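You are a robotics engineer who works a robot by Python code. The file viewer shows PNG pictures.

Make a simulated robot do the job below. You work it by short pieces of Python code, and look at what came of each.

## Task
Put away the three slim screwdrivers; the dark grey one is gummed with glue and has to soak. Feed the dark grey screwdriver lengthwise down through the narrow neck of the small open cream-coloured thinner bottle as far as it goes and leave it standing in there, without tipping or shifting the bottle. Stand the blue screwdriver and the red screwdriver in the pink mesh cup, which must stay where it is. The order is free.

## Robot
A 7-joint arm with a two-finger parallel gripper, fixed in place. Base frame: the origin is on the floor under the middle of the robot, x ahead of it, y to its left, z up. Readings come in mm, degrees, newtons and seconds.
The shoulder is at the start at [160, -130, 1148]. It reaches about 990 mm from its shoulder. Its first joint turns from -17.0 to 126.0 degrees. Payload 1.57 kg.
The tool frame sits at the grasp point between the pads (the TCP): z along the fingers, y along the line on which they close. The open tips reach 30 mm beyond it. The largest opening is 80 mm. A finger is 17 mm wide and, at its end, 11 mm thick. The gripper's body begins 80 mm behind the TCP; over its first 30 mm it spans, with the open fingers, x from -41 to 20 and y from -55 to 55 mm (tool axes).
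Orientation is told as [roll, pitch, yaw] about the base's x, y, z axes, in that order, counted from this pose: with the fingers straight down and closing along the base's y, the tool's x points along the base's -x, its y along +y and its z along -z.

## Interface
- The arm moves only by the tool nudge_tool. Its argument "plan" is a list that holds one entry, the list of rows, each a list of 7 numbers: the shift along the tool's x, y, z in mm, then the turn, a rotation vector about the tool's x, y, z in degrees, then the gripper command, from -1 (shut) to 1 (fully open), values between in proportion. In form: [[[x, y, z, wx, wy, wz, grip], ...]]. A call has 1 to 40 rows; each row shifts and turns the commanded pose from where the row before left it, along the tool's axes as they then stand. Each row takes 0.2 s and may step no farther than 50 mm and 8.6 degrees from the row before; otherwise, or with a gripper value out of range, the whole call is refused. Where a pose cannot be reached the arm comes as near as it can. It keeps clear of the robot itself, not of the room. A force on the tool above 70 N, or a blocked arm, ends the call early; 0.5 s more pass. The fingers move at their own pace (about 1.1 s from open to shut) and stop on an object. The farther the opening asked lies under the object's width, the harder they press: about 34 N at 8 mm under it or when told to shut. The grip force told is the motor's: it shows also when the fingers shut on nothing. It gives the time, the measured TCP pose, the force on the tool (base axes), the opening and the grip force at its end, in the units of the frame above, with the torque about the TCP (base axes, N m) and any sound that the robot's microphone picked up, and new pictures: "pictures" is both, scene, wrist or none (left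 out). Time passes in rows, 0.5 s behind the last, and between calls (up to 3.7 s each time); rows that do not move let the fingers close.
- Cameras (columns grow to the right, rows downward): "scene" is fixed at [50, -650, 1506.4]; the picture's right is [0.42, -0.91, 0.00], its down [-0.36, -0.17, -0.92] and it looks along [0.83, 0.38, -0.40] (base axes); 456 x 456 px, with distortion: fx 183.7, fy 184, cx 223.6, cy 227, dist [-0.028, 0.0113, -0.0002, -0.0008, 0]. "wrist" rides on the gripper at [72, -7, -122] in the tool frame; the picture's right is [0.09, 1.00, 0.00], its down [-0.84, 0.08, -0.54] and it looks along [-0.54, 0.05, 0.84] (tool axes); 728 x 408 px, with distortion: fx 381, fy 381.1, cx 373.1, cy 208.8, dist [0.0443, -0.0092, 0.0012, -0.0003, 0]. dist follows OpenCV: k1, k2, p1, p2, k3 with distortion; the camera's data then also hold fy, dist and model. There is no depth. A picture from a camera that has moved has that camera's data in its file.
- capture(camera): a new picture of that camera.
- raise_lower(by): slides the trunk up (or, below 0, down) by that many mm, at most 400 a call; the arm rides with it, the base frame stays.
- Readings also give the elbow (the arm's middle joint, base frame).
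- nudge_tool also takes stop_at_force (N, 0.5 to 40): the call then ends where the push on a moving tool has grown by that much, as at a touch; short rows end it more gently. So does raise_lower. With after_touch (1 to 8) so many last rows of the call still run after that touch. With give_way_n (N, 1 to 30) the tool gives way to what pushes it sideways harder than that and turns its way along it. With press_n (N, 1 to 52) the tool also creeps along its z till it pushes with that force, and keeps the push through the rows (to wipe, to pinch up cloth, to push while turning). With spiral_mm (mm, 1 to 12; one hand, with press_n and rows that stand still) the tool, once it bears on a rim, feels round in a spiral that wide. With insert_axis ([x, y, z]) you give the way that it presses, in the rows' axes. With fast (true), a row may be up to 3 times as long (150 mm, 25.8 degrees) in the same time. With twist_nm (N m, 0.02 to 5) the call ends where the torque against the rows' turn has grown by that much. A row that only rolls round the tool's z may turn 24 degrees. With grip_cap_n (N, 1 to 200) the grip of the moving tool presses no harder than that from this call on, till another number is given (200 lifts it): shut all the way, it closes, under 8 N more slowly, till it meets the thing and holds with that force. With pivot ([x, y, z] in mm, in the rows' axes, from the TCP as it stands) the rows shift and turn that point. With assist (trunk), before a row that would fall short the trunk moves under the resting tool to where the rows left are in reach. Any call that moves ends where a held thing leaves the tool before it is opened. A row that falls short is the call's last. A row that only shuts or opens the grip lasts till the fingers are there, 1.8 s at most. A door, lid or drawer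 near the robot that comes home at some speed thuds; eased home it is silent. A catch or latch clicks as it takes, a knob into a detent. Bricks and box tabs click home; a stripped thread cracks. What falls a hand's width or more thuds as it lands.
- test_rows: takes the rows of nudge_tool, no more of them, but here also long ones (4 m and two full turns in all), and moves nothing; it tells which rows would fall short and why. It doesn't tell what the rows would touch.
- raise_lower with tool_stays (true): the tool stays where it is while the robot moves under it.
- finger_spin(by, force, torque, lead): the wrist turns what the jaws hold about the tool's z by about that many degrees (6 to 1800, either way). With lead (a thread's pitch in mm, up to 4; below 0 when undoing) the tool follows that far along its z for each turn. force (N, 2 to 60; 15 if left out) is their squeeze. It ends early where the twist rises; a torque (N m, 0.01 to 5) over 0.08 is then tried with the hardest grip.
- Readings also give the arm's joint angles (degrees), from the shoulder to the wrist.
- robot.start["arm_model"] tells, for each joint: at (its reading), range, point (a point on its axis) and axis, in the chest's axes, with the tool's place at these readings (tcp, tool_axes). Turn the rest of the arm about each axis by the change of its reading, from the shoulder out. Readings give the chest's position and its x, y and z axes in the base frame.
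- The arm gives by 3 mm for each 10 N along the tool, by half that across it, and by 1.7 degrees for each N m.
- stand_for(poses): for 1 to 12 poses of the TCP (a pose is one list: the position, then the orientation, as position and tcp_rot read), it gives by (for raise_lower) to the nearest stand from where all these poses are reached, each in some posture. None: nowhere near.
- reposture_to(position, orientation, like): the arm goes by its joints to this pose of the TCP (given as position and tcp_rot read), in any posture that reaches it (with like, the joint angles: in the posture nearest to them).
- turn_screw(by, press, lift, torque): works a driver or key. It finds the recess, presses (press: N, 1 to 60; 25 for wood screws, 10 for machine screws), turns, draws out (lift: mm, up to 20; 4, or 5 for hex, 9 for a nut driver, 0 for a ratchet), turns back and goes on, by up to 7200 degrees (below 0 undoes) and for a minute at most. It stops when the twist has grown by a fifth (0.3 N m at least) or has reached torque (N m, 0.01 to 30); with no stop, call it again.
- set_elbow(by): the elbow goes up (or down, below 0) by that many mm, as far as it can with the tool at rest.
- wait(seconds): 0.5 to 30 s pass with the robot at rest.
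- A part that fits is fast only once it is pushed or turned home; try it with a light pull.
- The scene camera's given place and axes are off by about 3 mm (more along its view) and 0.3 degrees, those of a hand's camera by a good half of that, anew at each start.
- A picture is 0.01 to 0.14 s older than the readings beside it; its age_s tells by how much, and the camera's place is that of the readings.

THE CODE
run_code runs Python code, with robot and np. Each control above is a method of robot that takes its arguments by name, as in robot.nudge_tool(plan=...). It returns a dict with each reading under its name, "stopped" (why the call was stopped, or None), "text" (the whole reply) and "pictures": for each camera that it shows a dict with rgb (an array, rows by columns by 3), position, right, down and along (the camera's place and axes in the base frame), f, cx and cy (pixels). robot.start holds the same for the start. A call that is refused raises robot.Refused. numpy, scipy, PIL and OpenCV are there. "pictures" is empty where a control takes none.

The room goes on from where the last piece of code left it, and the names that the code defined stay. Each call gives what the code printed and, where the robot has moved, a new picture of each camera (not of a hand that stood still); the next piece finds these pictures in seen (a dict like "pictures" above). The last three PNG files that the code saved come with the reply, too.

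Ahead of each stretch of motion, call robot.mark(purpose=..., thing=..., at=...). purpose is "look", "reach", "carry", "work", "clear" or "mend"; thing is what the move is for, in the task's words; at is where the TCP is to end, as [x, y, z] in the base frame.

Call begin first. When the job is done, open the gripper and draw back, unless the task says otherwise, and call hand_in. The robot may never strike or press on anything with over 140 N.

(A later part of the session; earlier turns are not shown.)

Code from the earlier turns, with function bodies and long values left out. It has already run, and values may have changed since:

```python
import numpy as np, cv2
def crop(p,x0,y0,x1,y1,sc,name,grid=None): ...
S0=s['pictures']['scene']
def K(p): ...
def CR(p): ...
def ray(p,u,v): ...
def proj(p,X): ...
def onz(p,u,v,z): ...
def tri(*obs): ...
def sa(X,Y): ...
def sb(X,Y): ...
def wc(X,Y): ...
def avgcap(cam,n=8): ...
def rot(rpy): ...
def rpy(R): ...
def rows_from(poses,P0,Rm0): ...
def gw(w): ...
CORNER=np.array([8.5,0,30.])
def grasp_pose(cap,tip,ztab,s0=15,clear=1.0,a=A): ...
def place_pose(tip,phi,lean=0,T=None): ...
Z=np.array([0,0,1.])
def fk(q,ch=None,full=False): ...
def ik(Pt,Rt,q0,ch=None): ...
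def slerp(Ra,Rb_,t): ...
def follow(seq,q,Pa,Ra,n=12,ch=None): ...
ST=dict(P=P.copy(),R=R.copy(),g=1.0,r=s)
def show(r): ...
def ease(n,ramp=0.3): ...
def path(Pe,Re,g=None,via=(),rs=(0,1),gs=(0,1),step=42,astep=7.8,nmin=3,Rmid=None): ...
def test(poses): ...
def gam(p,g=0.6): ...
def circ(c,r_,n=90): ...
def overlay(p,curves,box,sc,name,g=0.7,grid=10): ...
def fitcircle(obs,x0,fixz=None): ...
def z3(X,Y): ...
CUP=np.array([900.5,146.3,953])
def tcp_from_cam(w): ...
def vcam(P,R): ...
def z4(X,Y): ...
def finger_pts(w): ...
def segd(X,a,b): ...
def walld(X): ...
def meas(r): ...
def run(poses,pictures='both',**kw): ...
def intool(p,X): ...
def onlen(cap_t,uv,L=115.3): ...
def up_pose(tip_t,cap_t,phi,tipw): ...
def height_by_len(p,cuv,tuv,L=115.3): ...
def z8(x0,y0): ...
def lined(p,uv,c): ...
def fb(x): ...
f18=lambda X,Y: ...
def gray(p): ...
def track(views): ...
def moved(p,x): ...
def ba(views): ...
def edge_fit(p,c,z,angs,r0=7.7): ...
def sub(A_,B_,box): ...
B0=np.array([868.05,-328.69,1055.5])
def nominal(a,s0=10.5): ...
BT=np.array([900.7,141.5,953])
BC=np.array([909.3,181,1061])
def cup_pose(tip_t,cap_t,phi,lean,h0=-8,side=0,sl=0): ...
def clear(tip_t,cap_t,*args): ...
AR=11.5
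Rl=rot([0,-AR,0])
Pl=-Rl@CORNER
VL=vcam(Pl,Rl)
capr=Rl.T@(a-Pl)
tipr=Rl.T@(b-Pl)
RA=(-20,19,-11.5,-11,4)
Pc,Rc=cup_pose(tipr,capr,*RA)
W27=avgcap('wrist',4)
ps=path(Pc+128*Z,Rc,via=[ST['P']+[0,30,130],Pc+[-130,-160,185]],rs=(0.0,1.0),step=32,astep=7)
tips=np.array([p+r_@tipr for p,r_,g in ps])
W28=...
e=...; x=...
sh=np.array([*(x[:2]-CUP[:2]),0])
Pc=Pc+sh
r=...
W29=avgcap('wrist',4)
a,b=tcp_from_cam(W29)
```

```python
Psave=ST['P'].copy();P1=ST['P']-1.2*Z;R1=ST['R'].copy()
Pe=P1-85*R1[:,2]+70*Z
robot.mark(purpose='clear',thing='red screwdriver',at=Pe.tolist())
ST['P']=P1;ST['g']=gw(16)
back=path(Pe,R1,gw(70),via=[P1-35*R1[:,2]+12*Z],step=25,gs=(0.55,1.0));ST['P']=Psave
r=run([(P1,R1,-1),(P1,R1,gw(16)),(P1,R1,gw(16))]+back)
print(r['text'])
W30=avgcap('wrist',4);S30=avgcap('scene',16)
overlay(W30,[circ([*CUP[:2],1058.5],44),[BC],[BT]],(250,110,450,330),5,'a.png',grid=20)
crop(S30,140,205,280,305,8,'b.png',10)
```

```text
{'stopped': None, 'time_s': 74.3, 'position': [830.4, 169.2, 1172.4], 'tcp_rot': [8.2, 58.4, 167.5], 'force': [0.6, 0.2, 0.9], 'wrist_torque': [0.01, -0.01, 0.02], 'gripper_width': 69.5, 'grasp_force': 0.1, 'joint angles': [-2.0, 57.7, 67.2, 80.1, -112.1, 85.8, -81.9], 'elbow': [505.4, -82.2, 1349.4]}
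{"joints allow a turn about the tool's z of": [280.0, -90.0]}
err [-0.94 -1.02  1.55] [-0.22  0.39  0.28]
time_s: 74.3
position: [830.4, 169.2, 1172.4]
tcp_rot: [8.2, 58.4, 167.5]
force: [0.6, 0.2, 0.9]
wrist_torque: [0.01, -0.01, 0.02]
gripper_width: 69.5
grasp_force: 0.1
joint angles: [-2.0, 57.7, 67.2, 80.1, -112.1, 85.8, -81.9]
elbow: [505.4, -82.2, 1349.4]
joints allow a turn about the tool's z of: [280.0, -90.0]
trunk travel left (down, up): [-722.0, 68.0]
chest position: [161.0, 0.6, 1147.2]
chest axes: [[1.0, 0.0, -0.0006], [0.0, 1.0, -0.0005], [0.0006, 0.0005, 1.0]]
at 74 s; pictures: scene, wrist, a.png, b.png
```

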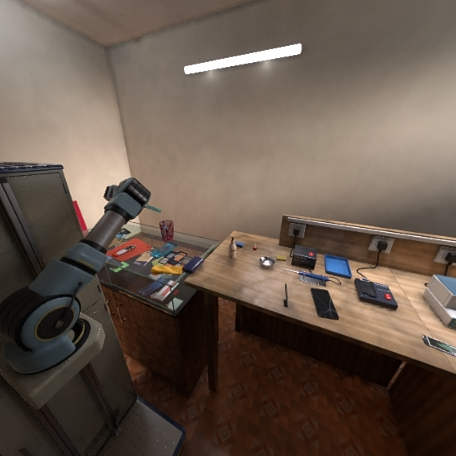

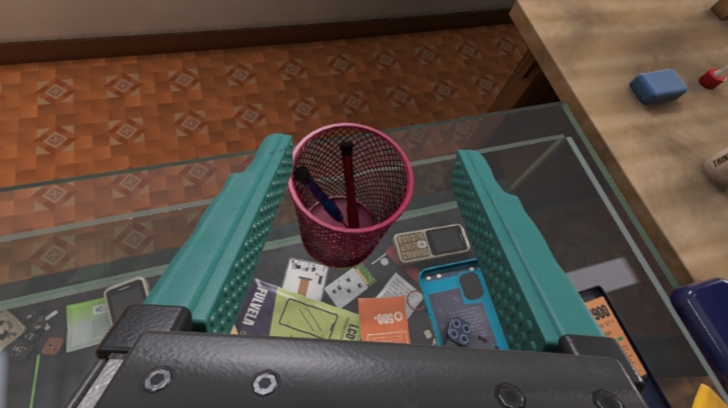

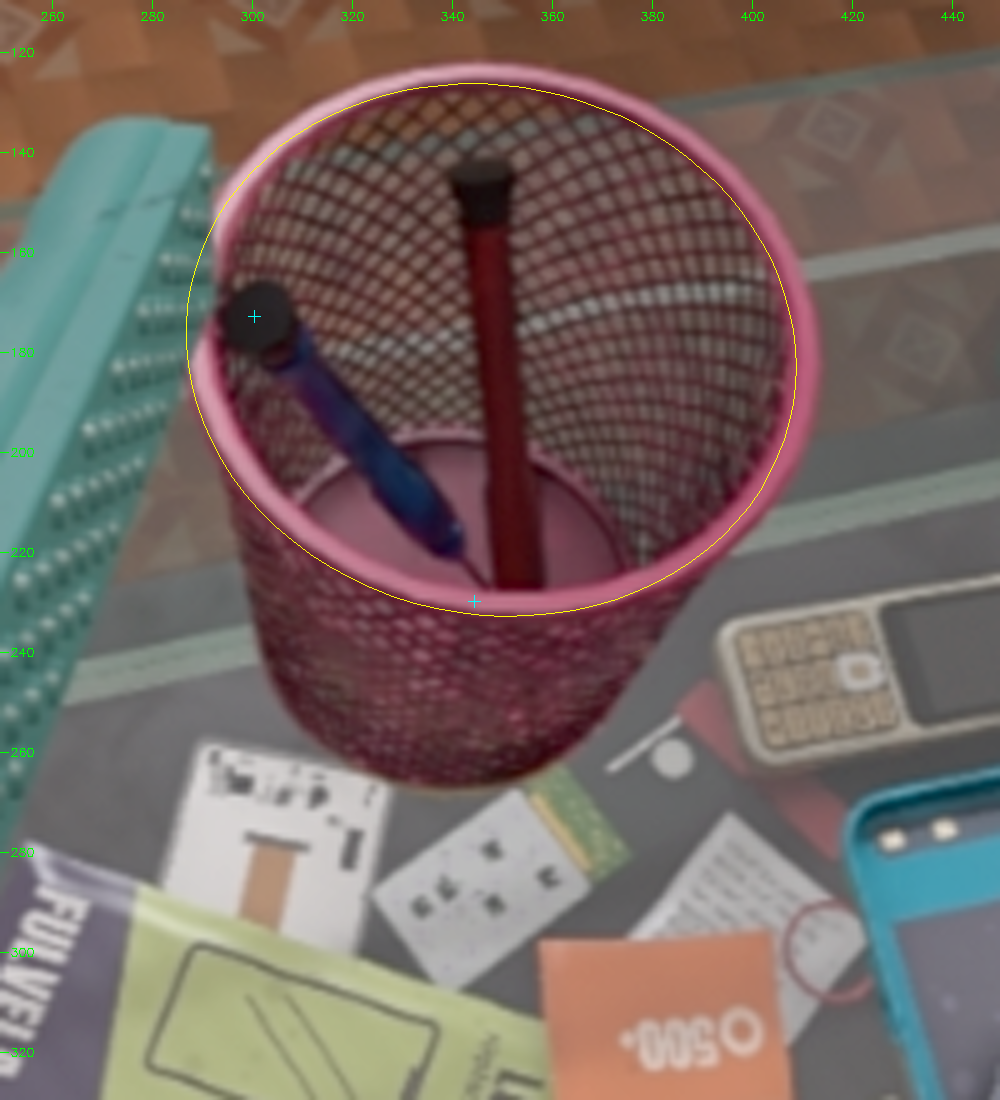

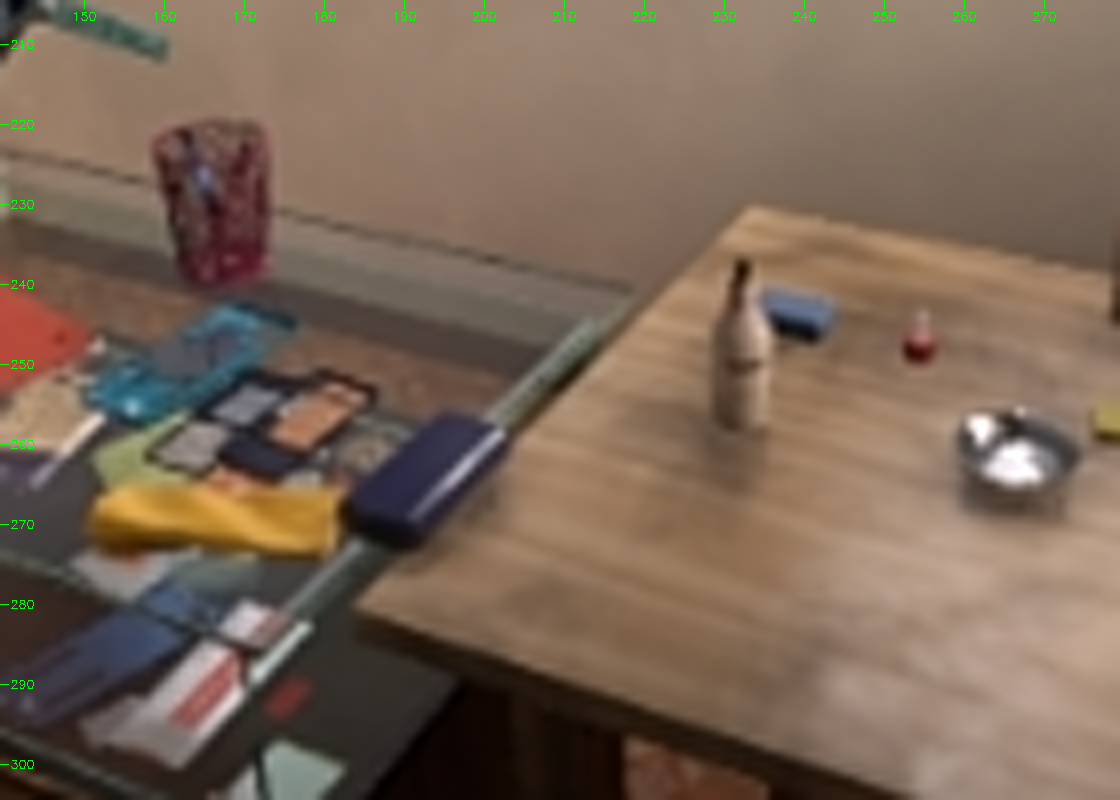

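```python
f5=lambda X,Y:(250+X/5-.5,110+Y/5-.5)
x,e=fitcircle([(W30,[f5(*p) for p in [(480,73),(340,105),(235,200),(207,370),(260,495),(370,575),(520,602),(680,555),(780,460),(808,350),(770,225),(640,108)]])],[*CUP[:2],1058.5,44],fixz=1058.5);print(x,e)
for z in (1040,1044,1048,1052,1056):
    c=onz(W30,*f5(484,175),z);print(z,c,np.linalg.norm(c[:2]-x[:2]),np.degrees(np.arccos((z-953)/115.3)))
crop(gam(W30,.5),320,200,390,275,13,'a.png',10)
D=np.clip(128+3*(S30['rgb'].astype(float)-S0['rgb']),0,255).astype(np.uint8);crop(D,80,195,456,360,3,'b.png',20)
```

```text
[ 902.69  145.33 1058.5    44.13] [-0.04 -0.11 -0.57 -0.89  1.28  1.04 -0.29 -1.37 -0.12  0.42  0.39  0.42]
1040 [ 939.88  137.28 1040.  ] 38.051627315572595 41.01364317816147
1044 [ 937.28  138.36 1044.  ] 35.28402052901612 37.884946874713165
1048 [ 934.68  139.45 1048.  ] 32.52516146889424 34.51907701227475
1052 [ 932.08  140.54 1052.  ] 29.77748164335045 30.836932179658042
1056 [ 929.48  141.63 1056.  ] 27.04438866048386 26.706326571974316
at 74 s; pictures: a.png, b.png
```

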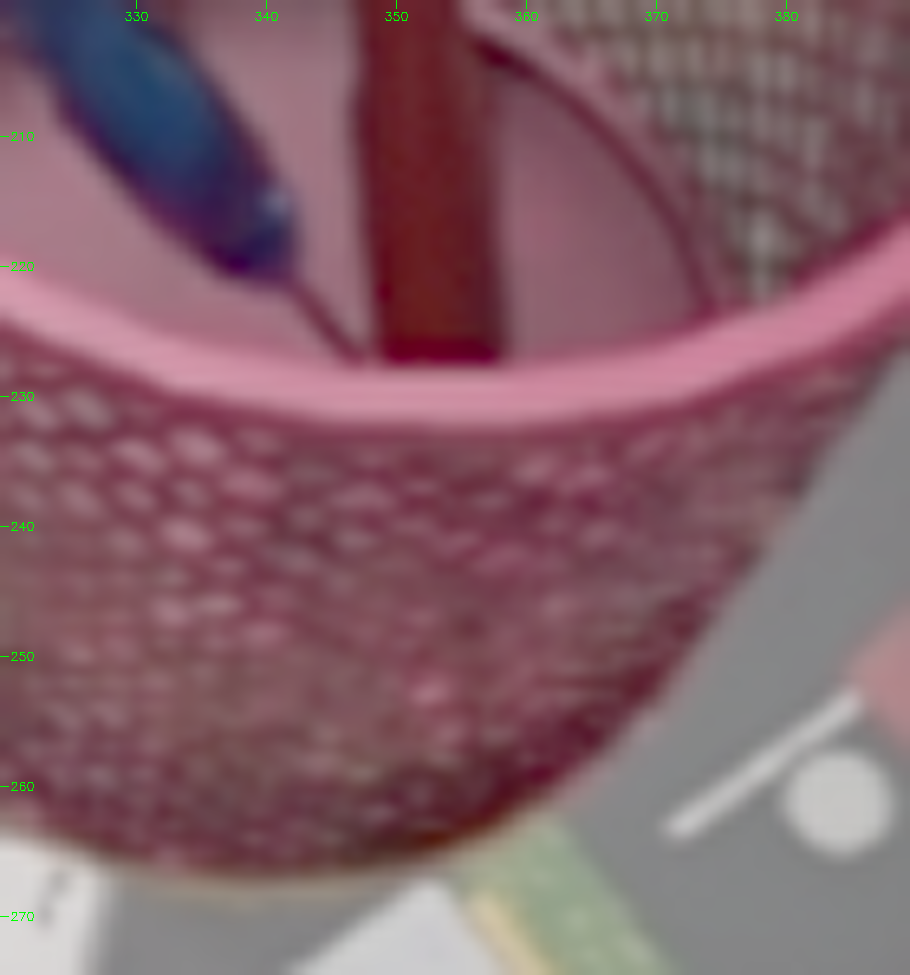

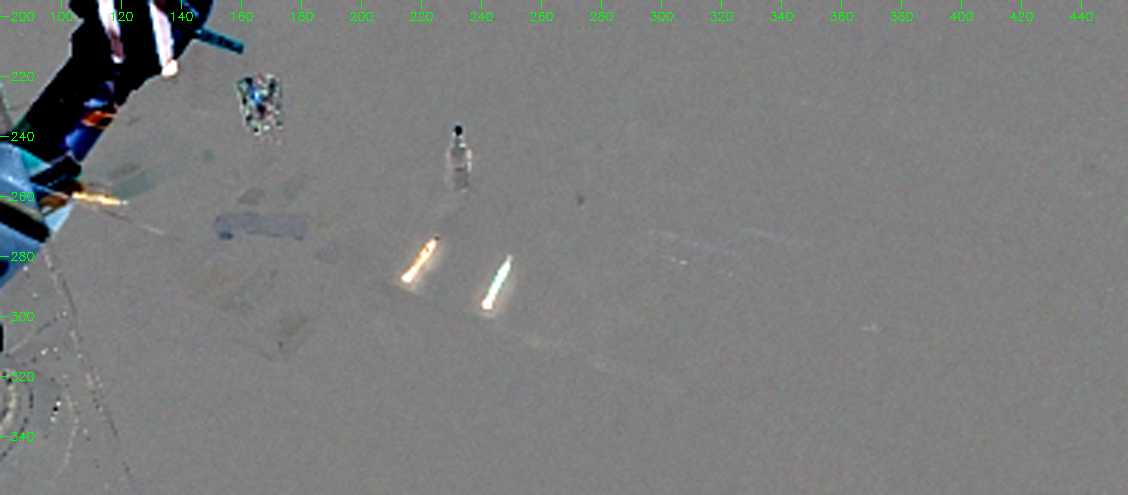

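Request:
hand_in()

```text
Handed in.
```

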